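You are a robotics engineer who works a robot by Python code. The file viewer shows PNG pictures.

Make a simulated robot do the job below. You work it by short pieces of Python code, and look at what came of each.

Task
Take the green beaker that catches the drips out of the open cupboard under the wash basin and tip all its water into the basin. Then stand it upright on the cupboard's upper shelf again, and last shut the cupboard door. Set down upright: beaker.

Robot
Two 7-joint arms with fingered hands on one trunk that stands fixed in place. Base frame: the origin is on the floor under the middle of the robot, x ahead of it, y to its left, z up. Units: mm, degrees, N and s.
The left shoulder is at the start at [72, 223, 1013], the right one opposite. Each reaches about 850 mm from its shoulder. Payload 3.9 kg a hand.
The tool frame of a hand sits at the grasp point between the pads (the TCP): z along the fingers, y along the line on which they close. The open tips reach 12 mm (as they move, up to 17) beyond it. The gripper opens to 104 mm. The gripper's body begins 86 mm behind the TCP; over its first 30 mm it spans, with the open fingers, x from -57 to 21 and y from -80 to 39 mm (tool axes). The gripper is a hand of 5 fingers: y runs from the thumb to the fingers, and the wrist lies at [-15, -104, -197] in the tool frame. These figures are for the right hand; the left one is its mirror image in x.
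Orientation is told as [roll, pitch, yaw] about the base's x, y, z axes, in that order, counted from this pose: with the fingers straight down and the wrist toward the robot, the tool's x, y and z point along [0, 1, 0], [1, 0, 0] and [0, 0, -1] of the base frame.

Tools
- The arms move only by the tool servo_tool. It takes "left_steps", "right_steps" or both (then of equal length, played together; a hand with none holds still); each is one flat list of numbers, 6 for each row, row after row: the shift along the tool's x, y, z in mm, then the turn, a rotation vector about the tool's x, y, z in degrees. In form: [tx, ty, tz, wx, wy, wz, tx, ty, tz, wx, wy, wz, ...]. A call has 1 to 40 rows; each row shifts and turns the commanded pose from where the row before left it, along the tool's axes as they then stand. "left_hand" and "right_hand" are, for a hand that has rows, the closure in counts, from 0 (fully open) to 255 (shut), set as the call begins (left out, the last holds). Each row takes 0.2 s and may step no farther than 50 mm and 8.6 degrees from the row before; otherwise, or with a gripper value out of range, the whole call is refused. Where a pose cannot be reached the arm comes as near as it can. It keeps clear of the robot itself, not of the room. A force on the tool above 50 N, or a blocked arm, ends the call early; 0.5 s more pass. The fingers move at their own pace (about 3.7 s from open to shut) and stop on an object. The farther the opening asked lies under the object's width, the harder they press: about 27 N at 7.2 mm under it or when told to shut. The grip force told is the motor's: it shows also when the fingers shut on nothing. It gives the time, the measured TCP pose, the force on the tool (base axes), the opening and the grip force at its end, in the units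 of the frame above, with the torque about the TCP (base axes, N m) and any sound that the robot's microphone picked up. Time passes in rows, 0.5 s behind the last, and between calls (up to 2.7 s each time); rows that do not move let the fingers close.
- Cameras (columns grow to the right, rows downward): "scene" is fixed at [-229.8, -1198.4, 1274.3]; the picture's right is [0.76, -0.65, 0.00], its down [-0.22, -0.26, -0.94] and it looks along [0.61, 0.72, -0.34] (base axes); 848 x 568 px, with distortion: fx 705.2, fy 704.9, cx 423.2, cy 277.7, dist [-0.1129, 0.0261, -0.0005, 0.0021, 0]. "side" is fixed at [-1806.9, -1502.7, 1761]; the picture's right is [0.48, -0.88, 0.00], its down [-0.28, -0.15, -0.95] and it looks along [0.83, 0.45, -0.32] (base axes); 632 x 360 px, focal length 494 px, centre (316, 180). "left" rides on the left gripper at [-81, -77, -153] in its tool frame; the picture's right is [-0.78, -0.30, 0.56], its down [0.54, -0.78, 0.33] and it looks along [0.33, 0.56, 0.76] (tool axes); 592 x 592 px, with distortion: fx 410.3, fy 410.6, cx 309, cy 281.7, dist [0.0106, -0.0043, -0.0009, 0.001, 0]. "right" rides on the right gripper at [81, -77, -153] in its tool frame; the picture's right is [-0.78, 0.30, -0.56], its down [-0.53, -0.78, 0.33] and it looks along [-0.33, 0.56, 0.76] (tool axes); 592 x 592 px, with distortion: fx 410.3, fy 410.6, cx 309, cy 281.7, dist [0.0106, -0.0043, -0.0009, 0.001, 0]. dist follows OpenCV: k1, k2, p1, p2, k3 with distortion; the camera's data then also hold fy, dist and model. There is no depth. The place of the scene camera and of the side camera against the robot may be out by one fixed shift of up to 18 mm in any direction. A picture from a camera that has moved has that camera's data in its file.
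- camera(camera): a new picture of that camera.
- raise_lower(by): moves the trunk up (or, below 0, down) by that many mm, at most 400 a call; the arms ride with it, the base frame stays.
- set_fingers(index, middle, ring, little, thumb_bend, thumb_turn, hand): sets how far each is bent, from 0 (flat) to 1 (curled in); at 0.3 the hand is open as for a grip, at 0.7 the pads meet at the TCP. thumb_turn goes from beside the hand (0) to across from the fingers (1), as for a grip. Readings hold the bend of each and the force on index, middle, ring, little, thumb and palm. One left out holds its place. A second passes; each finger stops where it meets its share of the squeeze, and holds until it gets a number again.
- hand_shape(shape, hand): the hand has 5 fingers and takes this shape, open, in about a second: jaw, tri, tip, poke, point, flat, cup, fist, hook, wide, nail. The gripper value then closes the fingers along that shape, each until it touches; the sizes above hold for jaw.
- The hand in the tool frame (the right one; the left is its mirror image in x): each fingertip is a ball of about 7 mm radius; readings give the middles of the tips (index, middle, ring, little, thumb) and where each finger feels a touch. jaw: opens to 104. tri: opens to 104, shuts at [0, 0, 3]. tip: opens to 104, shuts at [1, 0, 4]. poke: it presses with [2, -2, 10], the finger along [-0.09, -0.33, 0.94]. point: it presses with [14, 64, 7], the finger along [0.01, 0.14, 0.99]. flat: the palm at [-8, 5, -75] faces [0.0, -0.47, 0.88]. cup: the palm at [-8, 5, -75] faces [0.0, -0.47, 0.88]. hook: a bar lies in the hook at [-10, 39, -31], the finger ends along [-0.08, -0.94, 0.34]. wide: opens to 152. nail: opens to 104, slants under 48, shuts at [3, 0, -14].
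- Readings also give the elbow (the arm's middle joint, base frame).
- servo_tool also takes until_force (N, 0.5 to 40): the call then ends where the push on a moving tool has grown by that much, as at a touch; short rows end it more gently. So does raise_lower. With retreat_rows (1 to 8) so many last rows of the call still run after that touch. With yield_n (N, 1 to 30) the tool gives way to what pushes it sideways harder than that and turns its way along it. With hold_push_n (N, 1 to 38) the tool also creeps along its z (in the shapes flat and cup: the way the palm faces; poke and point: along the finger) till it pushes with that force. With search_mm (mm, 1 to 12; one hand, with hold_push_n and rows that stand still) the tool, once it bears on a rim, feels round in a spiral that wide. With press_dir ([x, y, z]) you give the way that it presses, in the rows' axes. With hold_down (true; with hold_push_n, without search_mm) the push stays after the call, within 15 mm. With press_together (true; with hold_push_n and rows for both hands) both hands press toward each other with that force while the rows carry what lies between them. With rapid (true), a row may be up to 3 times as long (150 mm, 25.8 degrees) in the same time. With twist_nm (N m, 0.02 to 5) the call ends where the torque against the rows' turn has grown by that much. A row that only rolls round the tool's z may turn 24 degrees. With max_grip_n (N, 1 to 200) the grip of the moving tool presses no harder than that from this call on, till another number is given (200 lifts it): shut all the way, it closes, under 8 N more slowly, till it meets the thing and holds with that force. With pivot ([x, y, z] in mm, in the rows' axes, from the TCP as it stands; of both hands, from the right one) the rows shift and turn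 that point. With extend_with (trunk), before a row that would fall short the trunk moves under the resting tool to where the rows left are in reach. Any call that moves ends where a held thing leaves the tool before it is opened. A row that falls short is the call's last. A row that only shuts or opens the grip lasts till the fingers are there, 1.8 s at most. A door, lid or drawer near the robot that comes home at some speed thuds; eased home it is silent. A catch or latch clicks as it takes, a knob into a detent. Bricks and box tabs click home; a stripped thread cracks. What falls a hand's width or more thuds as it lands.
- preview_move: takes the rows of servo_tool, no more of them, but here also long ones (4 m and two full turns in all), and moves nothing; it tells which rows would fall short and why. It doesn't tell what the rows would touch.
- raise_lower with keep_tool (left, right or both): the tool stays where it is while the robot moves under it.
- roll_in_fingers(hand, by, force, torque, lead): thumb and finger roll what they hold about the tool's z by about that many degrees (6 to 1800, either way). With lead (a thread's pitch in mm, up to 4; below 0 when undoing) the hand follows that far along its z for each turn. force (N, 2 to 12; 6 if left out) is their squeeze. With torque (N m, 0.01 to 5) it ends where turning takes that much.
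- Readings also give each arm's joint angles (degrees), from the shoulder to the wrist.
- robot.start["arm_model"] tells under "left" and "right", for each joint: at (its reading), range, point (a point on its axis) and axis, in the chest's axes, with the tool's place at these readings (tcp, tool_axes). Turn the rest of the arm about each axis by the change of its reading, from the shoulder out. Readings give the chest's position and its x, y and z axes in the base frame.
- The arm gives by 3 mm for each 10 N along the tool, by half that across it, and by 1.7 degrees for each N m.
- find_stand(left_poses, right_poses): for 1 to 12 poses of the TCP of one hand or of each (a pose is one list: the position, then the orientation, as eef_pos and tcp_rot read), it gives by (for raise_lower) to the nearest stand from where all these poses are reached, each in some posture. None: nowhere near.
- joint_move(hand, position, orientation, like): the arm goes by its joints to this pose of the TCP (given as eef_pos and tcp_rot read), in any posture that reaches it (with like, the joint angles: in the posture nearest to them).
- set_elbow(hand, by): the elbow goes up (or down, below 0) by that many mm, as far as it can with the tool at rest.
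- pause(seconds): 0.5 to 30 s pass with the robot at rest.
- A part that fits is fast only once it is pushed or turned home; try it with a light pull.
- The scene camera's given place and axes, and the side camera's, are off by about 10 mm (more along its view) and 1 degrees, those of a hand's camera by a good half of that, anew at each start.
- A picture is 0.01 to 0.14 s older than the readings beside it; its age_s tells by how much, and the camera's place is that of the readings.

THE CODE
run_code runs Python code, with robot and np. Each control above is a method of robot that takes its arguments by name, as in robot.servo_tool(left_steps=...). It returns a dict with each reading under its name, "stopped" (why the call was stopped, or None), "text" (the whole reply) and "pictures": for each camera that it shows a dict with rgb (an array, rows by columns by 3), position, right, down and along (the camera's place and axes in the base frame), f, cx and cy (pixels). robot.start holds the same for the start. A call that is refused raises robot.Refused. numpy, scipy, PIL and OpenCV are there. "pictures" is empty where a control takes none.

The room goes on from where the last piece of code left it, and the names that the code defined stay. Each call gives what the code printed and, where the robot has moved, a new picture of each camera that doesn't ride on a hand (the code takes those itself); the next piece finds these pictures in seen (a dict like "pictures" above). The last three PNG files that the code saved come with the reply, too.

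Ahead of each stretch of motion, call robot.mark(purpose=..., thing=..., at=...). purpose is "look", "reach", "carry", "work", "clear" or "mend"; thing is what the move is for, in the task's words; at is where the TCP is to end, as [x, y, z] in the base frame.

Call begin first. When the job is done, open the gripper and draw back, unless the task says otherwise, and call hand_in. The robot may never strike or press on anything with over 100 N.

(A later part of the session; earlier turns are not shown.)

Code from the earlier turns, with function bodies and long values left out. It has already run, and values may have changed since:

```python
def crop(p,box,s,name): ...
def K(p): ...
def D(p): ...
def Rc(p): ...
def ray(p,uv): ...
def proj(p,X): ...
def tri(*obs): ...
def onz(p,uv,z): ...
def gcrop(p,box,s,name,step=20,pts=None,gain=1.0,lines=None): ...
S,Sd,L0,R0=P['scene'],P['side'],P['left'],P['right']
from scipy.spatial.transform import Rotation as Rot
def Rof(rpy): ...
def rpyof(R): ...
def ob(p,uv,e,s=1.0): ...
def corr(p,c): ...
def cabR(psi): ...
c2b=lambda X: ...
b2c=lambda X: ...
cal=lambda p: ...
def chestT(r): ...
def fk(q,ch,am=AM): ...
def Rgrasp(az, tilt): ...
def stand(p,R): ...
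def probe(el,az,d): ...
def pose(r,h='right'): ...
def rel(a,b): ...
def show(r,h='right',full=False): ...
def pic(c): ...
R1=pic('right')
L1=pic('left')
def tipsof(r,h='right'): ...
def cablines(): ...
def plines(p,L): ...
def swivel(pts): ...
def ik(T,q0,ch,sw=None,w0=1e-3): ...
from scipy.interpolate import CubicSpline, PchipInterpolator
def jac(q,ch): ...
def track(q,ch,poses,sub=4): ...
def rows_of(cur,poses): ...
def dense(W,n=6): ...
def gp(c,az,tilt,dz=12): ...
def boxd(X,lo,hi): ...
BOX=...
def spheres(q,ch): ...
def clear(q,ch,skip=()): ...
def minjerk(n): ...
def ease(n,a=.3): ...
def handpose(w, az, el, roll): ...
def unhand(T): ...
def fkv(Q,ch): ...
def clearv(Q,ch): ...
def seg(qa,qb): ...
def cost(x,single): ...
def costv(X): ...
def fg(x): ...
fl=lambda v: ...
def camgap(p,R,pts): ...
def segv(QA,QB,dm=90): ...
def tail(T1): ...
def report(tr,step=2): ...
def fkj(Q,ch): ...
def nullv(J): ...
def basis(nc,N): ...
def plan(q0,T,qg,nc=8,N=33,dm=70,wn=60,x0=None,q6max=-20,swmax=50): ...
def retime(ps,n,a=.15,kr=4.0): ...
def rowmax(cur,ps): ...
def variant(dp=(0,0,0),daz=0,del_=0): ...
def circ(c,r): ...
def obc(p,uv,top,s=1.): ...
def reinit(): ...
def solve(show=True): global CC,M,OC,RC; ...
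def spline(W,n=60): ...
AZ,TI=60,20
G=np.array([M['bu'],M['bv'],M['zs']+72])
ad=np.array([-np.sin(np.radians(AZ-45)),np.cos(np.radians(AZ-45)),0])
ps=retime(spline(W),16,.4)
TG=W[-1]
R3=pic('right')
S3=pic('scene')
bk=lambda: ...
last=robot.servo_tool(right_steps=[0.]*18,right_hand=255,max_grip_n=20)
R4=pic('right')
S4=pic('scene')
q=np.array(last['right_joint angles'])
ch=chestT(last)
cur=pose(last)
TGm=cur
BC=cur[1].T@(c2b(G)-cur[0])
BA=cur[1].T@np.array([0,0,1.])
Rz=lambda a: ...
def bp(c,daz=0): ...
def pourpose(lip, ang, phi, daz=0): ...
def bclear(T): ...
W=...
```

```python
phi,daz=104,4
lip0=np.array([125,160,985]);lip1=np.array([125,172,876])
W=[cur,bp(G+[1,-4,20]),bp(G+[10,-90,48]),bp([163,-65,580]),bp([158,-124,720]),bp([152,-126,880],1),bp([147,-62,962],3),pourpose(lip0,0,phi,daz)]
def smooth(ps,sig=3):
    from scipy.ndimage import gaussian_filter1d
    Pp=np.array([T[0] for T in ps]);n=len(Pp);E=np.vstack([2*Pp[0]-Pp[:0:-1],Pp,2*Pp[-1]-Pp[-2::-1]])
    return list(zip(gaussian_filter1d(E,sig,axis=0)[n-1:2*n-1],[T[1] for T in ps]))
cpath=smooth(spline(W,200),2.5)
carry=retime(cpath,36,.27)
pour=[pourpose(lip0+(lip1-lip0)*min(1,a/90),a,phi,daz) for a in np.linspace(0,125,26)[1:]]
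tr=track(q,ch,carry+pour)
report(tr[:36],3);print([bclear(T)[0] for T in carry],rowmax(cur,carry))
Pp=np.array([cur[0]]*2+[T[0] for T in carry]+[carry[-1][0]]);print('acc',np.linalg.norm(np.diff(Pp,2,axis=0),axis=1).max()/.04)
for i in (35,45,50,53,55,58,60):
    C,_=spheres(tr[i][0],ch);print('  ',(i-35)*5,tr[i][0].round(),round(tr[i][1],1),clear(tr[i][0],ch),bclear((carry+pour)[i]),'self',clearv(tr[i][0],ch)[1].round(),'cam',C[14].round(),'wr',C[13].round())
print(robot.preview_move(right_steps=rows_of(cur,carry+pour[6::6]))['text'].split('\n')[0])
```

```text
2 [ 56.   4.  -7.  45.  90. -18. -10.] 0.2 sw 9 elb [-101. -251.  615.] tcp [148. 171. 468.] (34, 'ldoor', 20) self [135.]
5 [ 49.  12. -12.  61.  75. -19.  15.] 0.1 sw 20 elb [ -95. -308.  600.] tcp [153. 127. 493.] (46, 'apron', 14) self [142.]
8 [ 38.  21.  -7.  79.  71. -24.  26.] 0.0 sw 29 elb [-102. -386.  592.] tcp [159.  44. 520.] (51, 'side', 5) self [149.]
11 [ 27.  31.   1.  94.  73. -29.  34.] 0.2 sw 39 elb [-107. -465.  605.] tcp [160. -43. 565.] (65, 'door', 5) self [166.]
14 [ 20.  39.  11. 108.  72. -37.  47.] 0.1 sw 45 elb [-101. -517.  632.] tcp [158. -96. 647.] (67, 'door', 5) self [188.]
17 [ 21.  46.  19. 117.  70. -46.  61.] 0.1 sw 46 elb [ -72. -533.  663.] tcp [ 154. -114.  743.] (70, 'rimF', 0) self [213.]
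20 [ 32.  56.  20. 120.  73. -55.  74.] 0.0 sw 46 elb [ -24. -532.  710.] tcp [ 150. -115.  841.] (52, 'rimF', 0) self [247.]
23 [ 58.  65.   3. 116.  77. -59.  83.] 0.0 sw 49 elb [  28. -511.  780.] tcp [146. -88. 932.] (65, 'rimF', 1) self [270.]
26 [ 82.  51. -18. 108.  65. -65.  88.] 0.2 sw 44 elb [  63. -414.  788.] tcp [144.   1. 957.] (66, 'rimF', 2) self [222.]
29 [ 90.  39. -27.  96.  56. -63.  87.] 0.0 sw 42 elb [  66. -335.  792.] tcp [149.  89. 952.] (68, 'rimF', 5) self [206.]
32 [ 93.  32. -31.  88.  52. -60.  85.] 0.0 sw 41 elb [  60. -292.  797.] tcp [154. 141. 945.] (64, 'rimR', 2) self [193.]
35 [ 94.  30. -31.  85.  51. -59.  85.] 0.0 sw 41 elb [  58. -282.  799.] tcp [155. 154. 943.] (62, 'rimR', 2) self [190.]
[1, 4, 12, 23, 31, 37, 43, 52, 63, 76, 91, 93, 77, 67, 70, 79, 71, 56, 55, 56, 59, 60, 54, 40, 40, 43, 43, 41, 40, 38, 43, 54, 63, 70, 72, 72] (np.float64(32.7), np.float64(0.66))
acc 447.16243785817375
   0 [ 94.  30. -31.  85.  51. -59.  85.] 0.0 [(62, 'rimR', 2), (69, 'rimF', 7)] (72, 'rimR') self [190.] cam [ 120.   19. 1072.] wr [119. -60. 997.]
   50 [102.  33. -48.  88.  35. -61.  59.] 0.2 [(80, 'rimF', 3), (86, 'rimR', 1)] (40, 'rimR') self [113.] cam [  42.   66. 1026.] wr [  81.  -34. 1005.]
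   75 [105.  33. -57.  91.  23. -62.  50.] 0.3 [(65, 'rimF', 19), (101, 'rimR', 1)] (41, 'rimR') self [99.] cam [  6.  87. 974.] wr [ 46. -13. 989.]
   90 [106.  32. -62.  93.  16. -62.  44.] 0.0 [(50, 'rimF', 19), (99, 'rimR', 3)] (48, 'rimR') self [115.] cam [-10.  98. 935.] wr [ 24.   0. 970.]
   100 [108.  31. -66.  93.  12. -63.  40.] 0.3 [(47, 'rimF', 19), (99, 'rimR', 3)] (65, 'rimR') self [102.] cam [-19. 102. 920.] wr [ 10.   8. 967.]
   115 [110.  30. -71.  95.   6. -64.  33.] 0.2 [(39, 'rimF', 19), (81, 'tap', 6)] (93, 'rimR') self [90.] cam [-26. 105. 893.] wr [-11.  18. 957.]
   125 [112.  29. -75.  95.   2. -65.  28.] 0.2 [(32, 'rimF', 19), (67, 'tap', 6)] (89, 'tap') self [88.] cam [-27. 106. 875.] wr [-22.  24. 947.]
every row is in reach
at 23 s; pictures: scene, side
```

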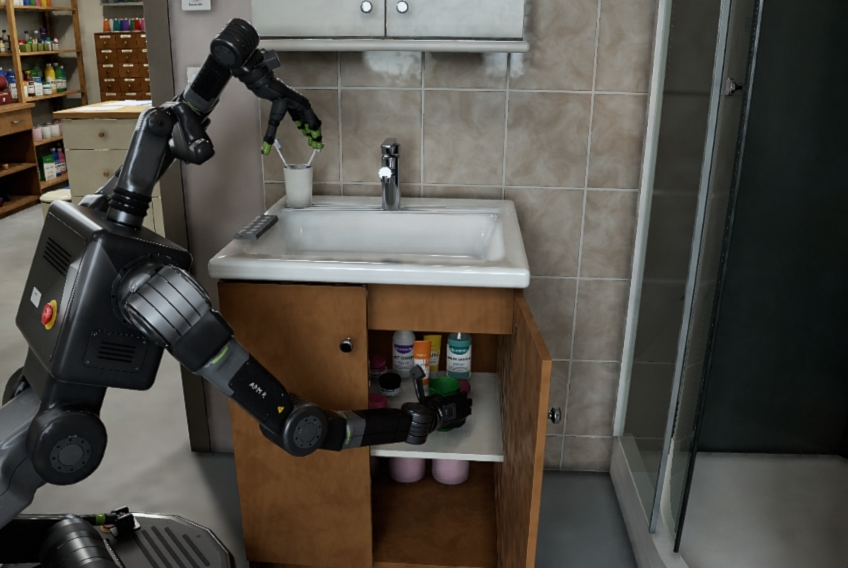

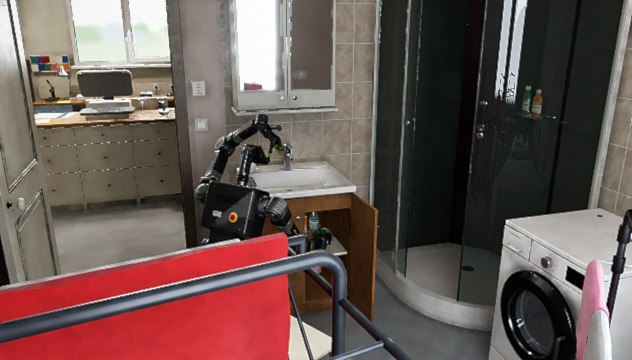

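```python
robot.mark(purpose='carry',thing='green beaker',at=fl(carry[-1][0].round()))
last=robot.servo_tool(right_steps=rows_of(cur,carry));show(last);print(carry[-1][0],rpyof(carry[-1][1]))
r5=last;R5=pic('right');S5=pic('scene');L5=pic('left')
def bkl(T):
    a=np.linspace(0,2*np.pi,40);e1=np.cross(BA,[0,1,0]);e1/=np.linalg.norm(e1);e2=np.cross(BA,e1)
    return [T[0]+(BC+BA*h+r*(np.outer(np.cos(a),e1)+np.outer(np.sin(a),e2)))@T[1].T for h,r in((-72,30),(37,38))]
gcrop(R5,(0,0,592,592),1.8,'a.png',step=0,lines=plines(R5,bkl(pose(last))),gain=1.4)
gcrop(L5,(0,0,592,592),1.5,'b.png',step=0,lines=plines(L5,bkl(pose(last))),gain=1.2)
```

```text
t 31.4 stopped None
  eef_pos [781.8, -137.3, 941.7]
  tcp_rot [70.0, -0.4, -25.9]
  force [-0.6, -0.5, -1.6]
  torque [0.03, -0.01, -0.02]
  gripper_width 51.2
  grip_force 20.3
  finger forces [12.6, 6.6, 2.5, 1.2, 21.1, 0.0]
  joint angles [93.8, 29.6, -31.1, 86.0, 50.0, -59.5, 85.0]
  elbow [405.4, -376.3, 796.9]
  cab tcp [155.3 153.4 941.7] cab elbow [  58.2 -281.8  796.9]
  + right_touch [[5.4, 28.5, -2.2], [-11.3, 28.0, 0.8], [-26.7, 29.7, 0.7], [-41.8, 29.3, -11.2], [-0.5, -35.7, -11.1]]
  + right joints allow a turn about the tool's z of [90.0, -40.0]
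  chest [95.1, -0.7, 900.2] [[0.9077, 0.0004, -0.4196], [0.0, 1.0, 0.0009], [0.4196, -0.0008, 0.9077]] [-42.0, 349.0]
[ 782.03335694 -137.02709115  943.33556501] [ 69.8  -0.2 -25.9]
at 31 s; pictures: scene, side, a.png, b.png
```

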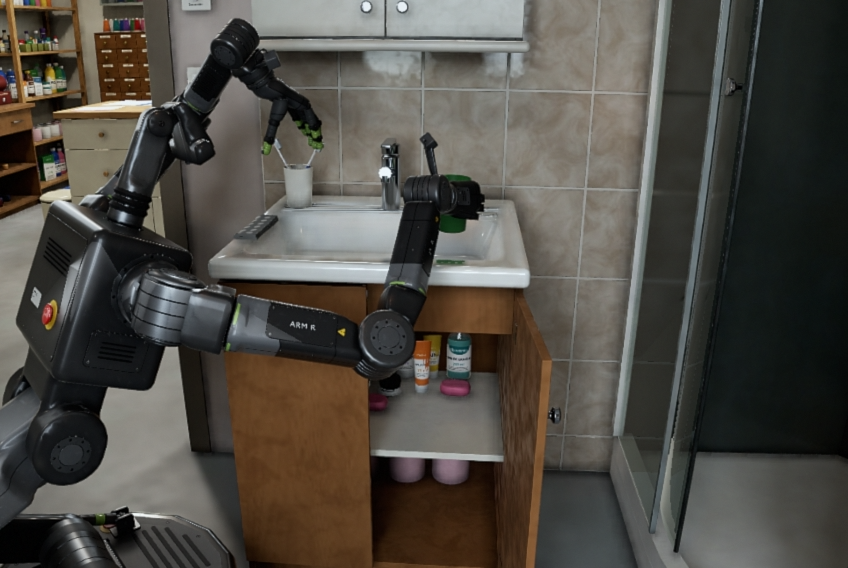

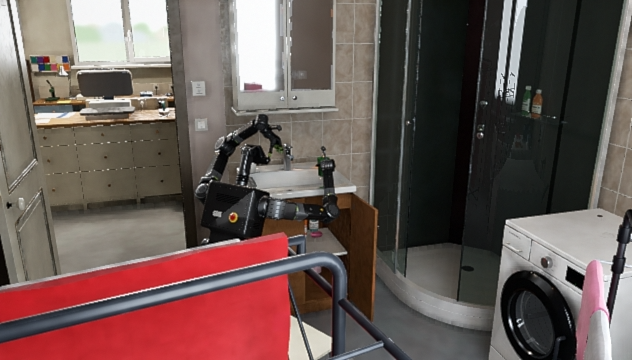

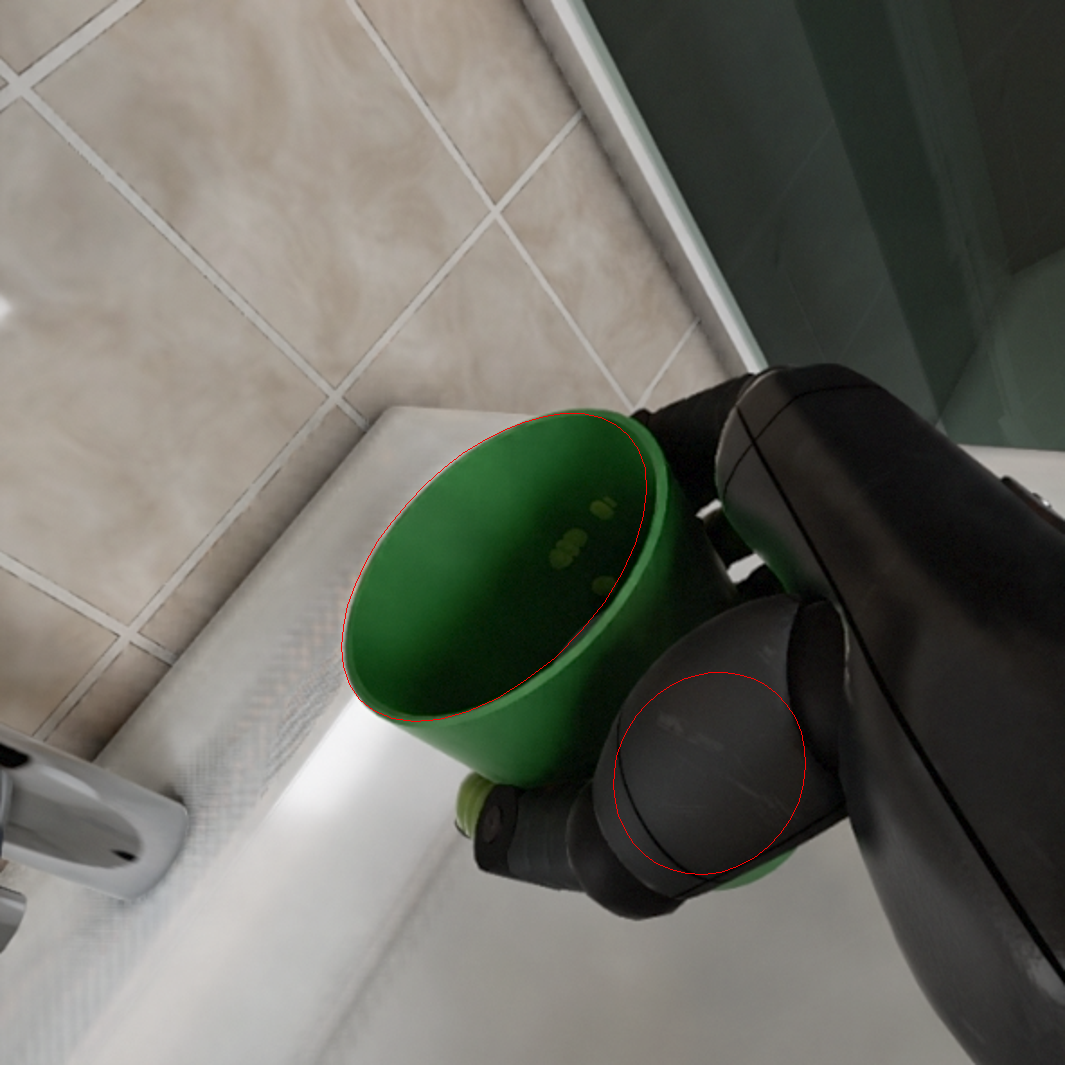

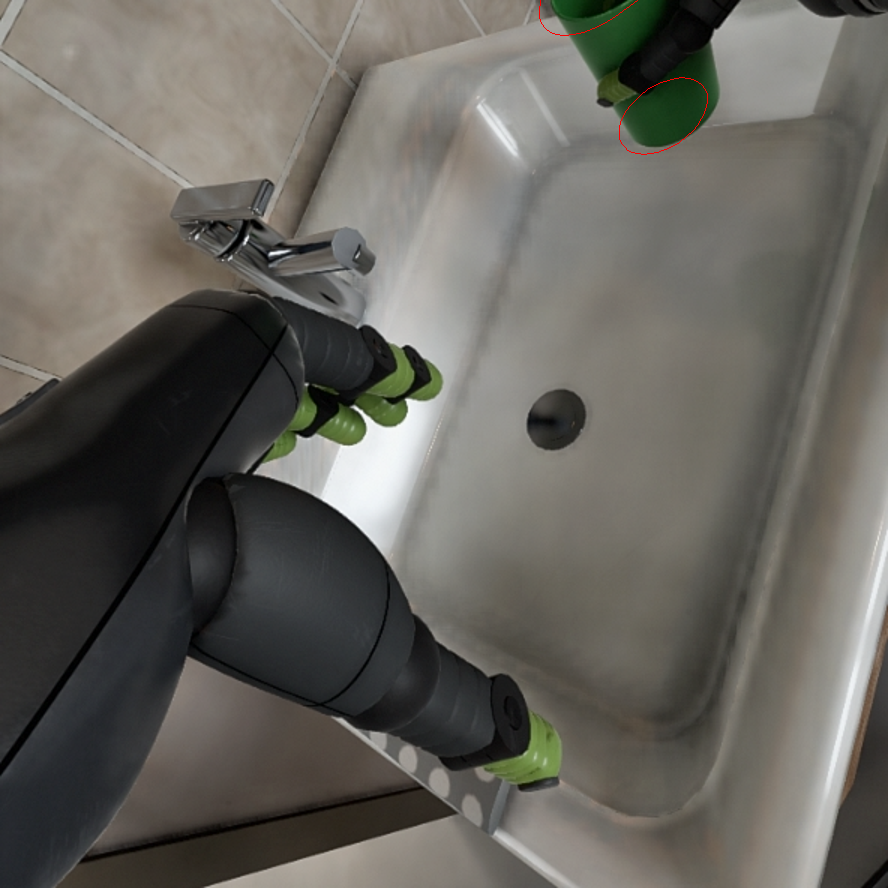

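```python
q=np.array(last['right_joint angles']);ch=chestT(last);cur=carry[-1]
def pp(a):
    s=min(1,a/100);s=1-(1-s)**1.35
    return pourpose(lip0+(lip1+[0,0,3]-lip0)*s,a,phi,daz)
angs=PchipInterpolator([-1,0,2,8,24,30,32,33],[0,0,8,48,98,121,124,124])(np.arange(1,33))
pour=[pp(a) for a in angs]+[pp(124)]*5
tr=track(q,ch,pour);print(rowmax(cur,pour),min(clear(t[0],ch)[0] for t in tr),min(bclear(T) for T in pour))
pv=robot.preview_move(right_steps=rows_of(cur,pour))['text'].split('\n')[0];print(pv);assert pv.startswith('every')
robot.mark(purpose='work',thing='green beaker: tip its water into the basin',at=fl(pour[-1][0].round()))
last=robot.servo_tool(right_steps=rows_of(cur,pour));show(last);print(pour[-1][0],rpyof(pour[-1][1]))
r6=last;R6=pic('right');S6=pic('scene');L6=pic('left')
gcrop(R6,(0,0,592,592),1.8,'a.png',step=0,lines=plines(R6,bkl(pose(last))),gain=1.4)
gcrop(L6,(0,0,592,592),1.8,'b.png',step=0,gain=1.2)
gcrop(S6,(300,130,540,300),5,'c.png',step=0,gain=1.2)
```

```text
(np.float64(5.6), np.float64(7.59)) (35, 'rimF', 19) (36, 'rimR')
every row is in reach
t 38.9 stopped None
  eef_pos [787.8, -117.4, 925.6]
  tcp_rot [-63.3, -35.3, 46.4]
  force [-1.2, 0.7, -1.4]
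  torque [-0.05, 0.0, 0.02]
  gripper_width 51.7
  grip_force 19.9
  finger forces [12.8, 5.7, 2.6, 2.0, 21.9, 0.0]
  joint angles [111.8, 28.7, -74.5, 95.1, 1.9, -65.2, 28.8]
  elbow [421.6, -364.6, 874.9]
  cab tcp [145.5 171.7 925.6] cab elbow [  61.4 -262.   874.9]
  + left_mean force [0.07, -0.02, -0.09]
  + right_mean force [0.02, 0.03, -0.38]
  + right_touch [[5.9, 28.5, -2.1], [-10.5, 26.5, 1.4], [-27.0, 29.4, -0.4], [-41.7, 27.9, -11.3], [0.8, -37.0, -10.0]]
  + right joints allow a turn about the tool's z of [150.0, -150.0]
  chest [94.3, -0.7, 902.1] [[0.9085, 0.0002, -0.418], [0.0, 1.0, 0.0005], [0.418, -0.0004, 0.9085]] [-42.0, 349.0]
[ 786.83774476 -117.21124325  926.99956418] [-63.41192614 -34.95275042  46.46387403]
at 39 s; pictures: scene, side, a.png, b.png, c.png
```

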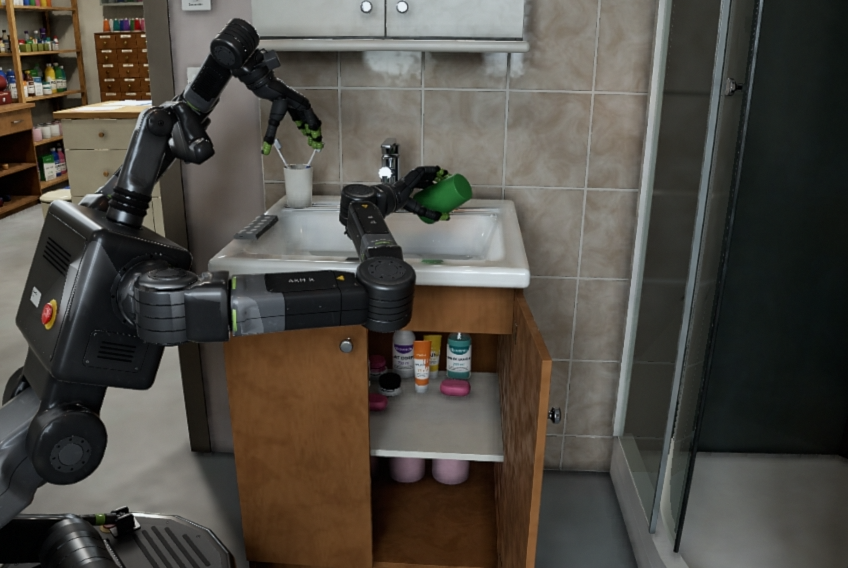

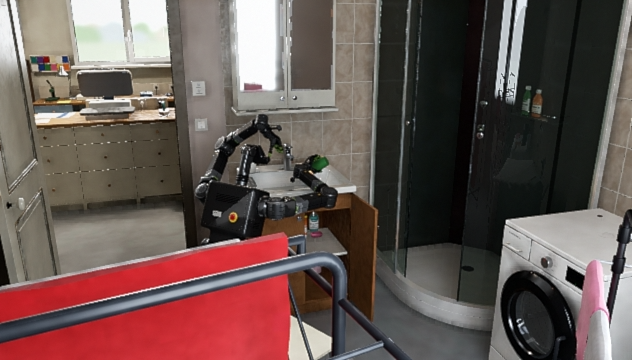

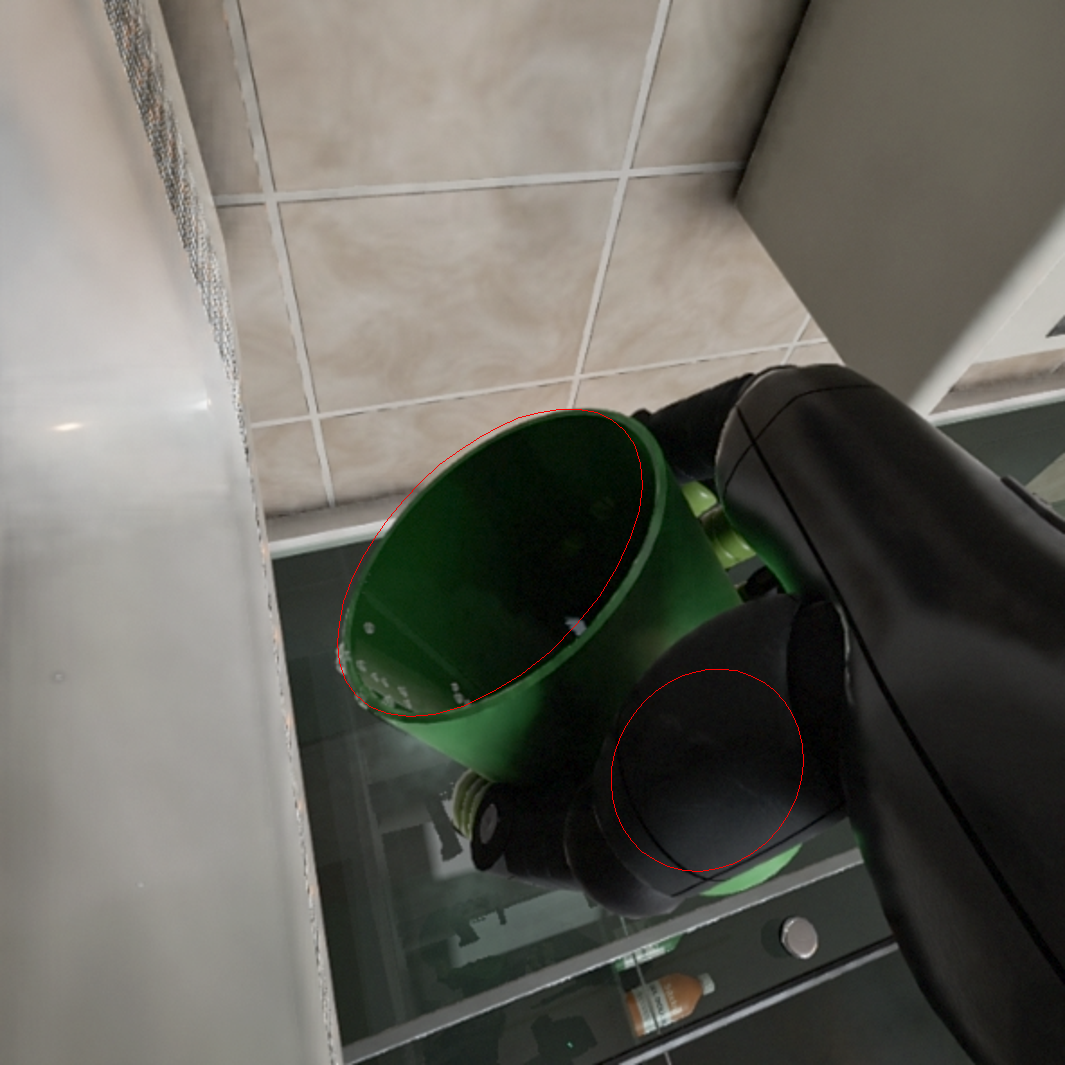

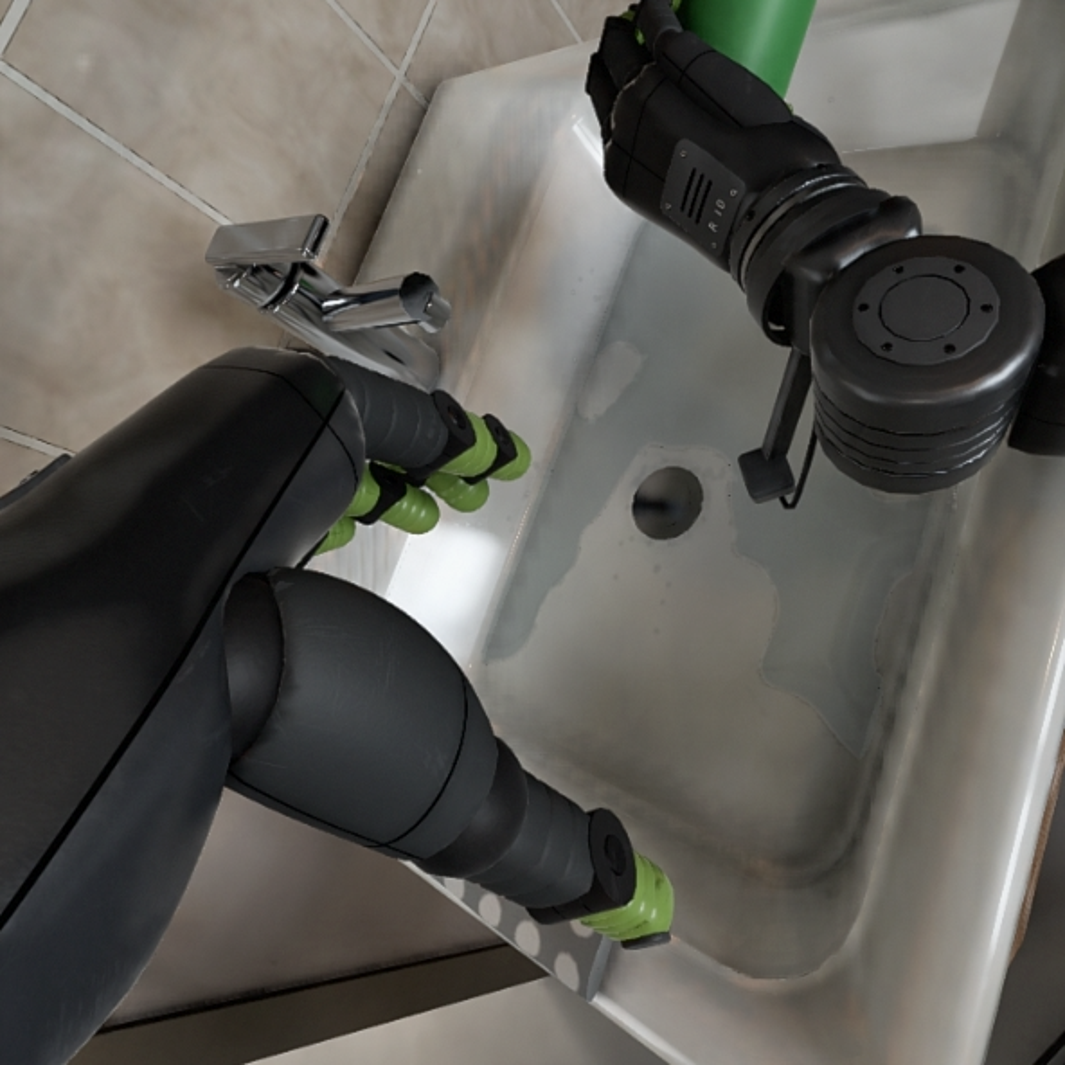

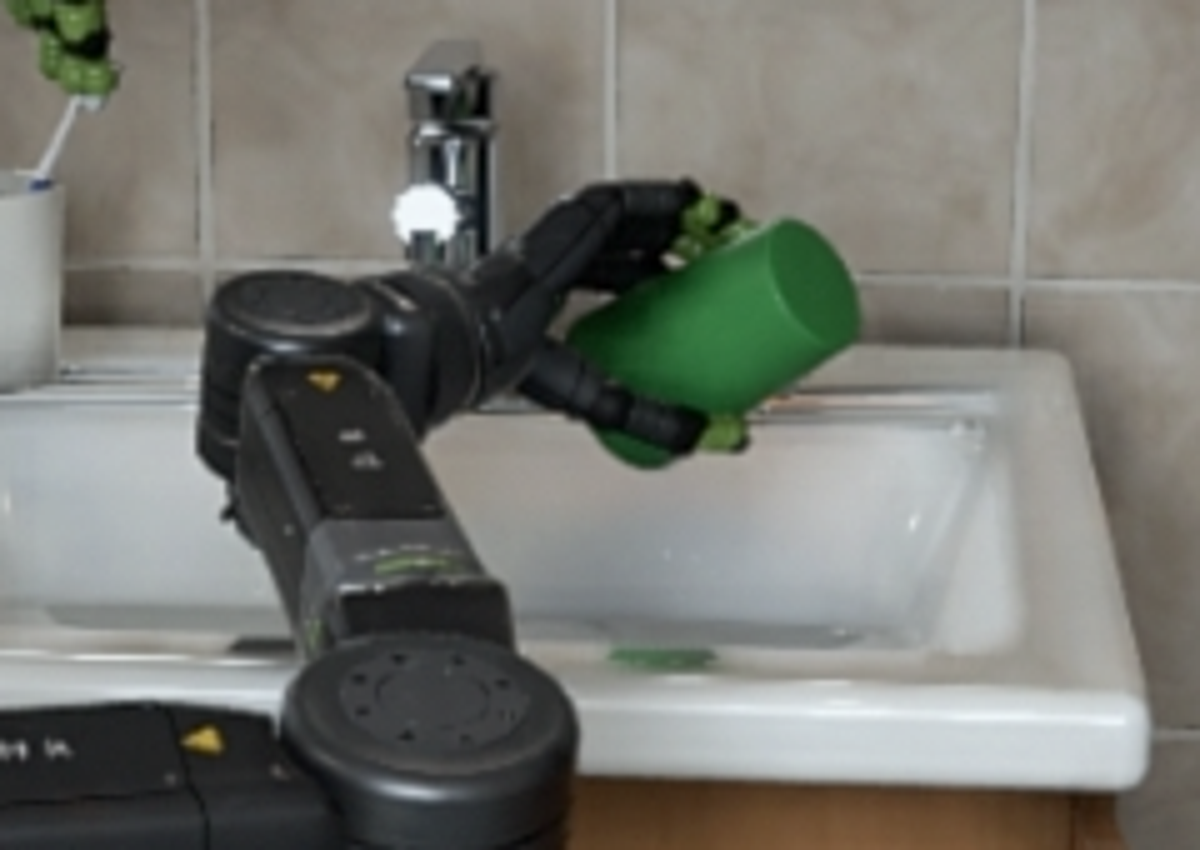

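```python
rr=robot.camera(camera='right');print(rr.get('time_s'))
R7=rr['pictures']['right'];R7['name']='right'
gcrop(R6,(170,215,390,420),5,'a.png',step=0,gain=2.2)
gcrop(R7,(170,215,390,420),5,'b.png',step=10,gain=2.2)
gcrop(R7,(350,430,480,520),7,'c.png',step=10,gain=1.8)
```

```text
None
at 39 s; pictures: a.png, b.png, c.png
```

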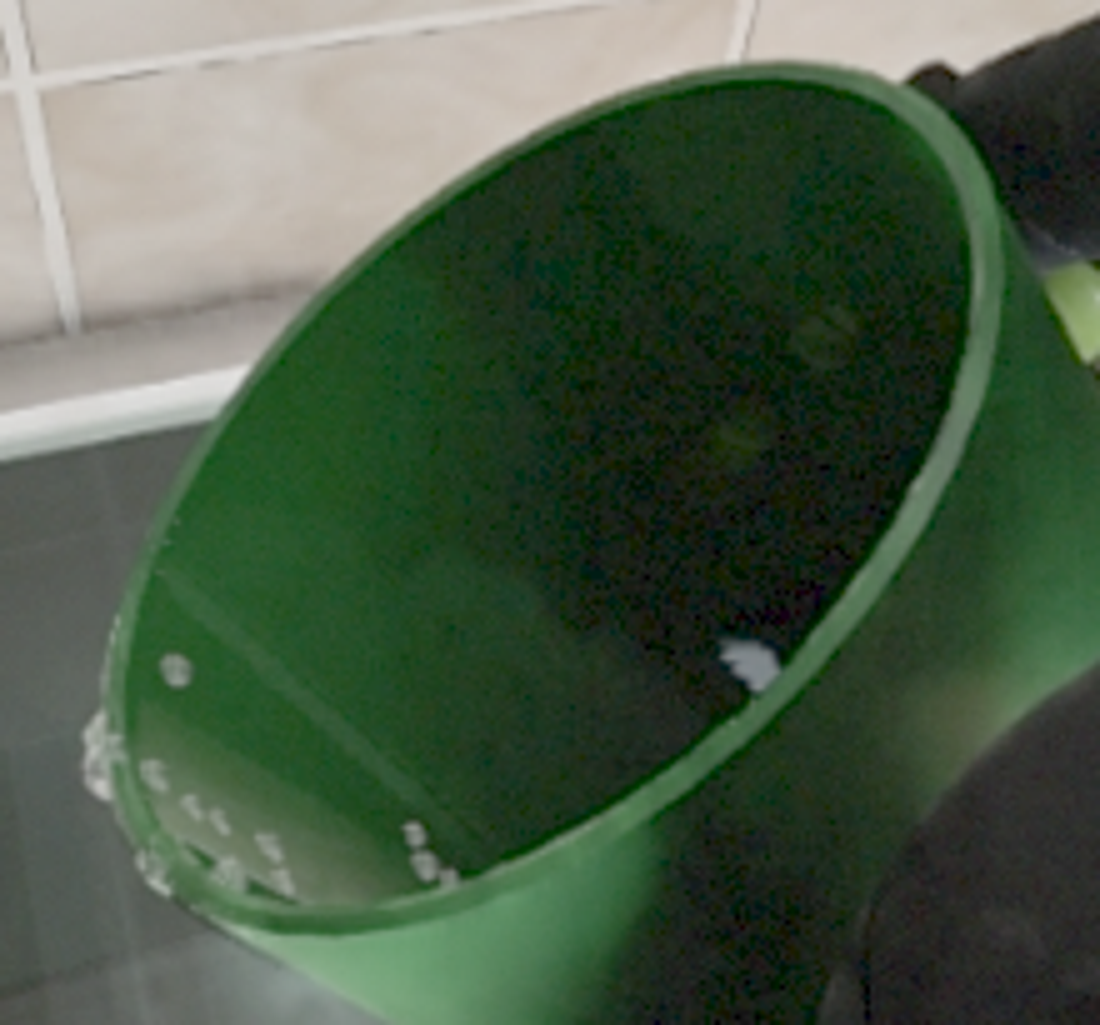

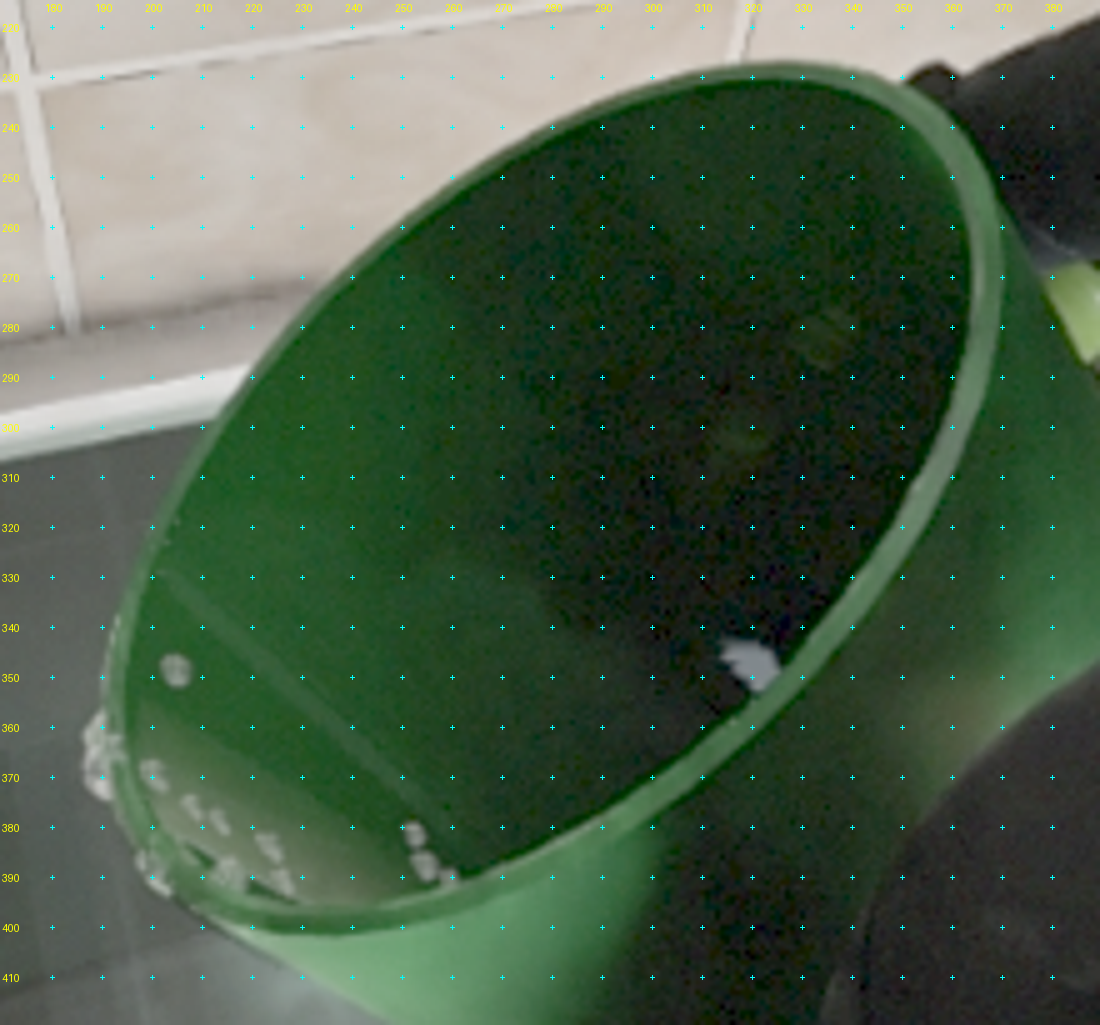

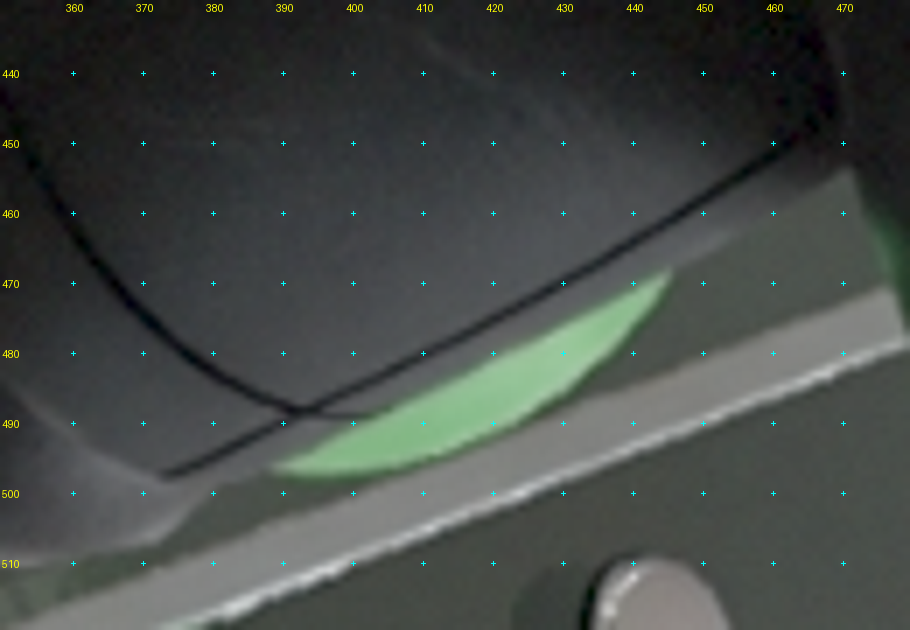

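```python
last=robot.pause(seconds=1.5);show(last)
R8=pic('right');L8=pic('left');S8=pic('scene');r8=last
gcrop(R8,(170,215,390,420),5,'b.png',step=10,gain=2.2)
gcrop(L8,(0,0,592,592),1.5,'a.png',step=0,gain=1.2)
gcrop(S8,(400,160,490,235),12,'c.png',step=10,gain=1.2,lines=plines(S8,bkl(pose(last))))
```

```text
t 40.4 stopped None
  eef_pos [787.9, -117.4, 925.6]
  tcp_rot [-63.3, -35.3, 46.4]
  force [-0.2, 0.4, -1.2]
  torque [0.03, -0.01, -0.02]
  gripper_width 51.7
  grip_force 19.6
  finger forces [12.9, 5.6, 2.6, 2.0, 21.7, 0.0]
  joint angles [111.9, 28.7, -74.5, 95.1, 1.9, -65.2, 28.8]
  elbow [421.6, -364.6, 874.9]
  cab tcp [145.5 171.8 925.6] cab elbow [  61.4 -262.   874.9]
  + left_mean force [0.0, 0.01, -0.02]
  + right_mean force [-0.16, 0.12, -0.07]
  + right_touch [[5.8, 28.2, -1.3], [-10.6, 27.0, 1.2], [-26.8, 29.4, -0.8], [-42.0, 27.7, -11.1], [0.7, -35.7, -9.6]]
  chest [94.3, -0.7, 902.1] [[0.9085, 0.0002, -0.418], [0.0, 1.0, 0.0005], [0.418, -0.0004, 0.9085]] [-42.0, 349.0]
at 40 s; pictures: scene, side, b.png, a.png, c.png
```

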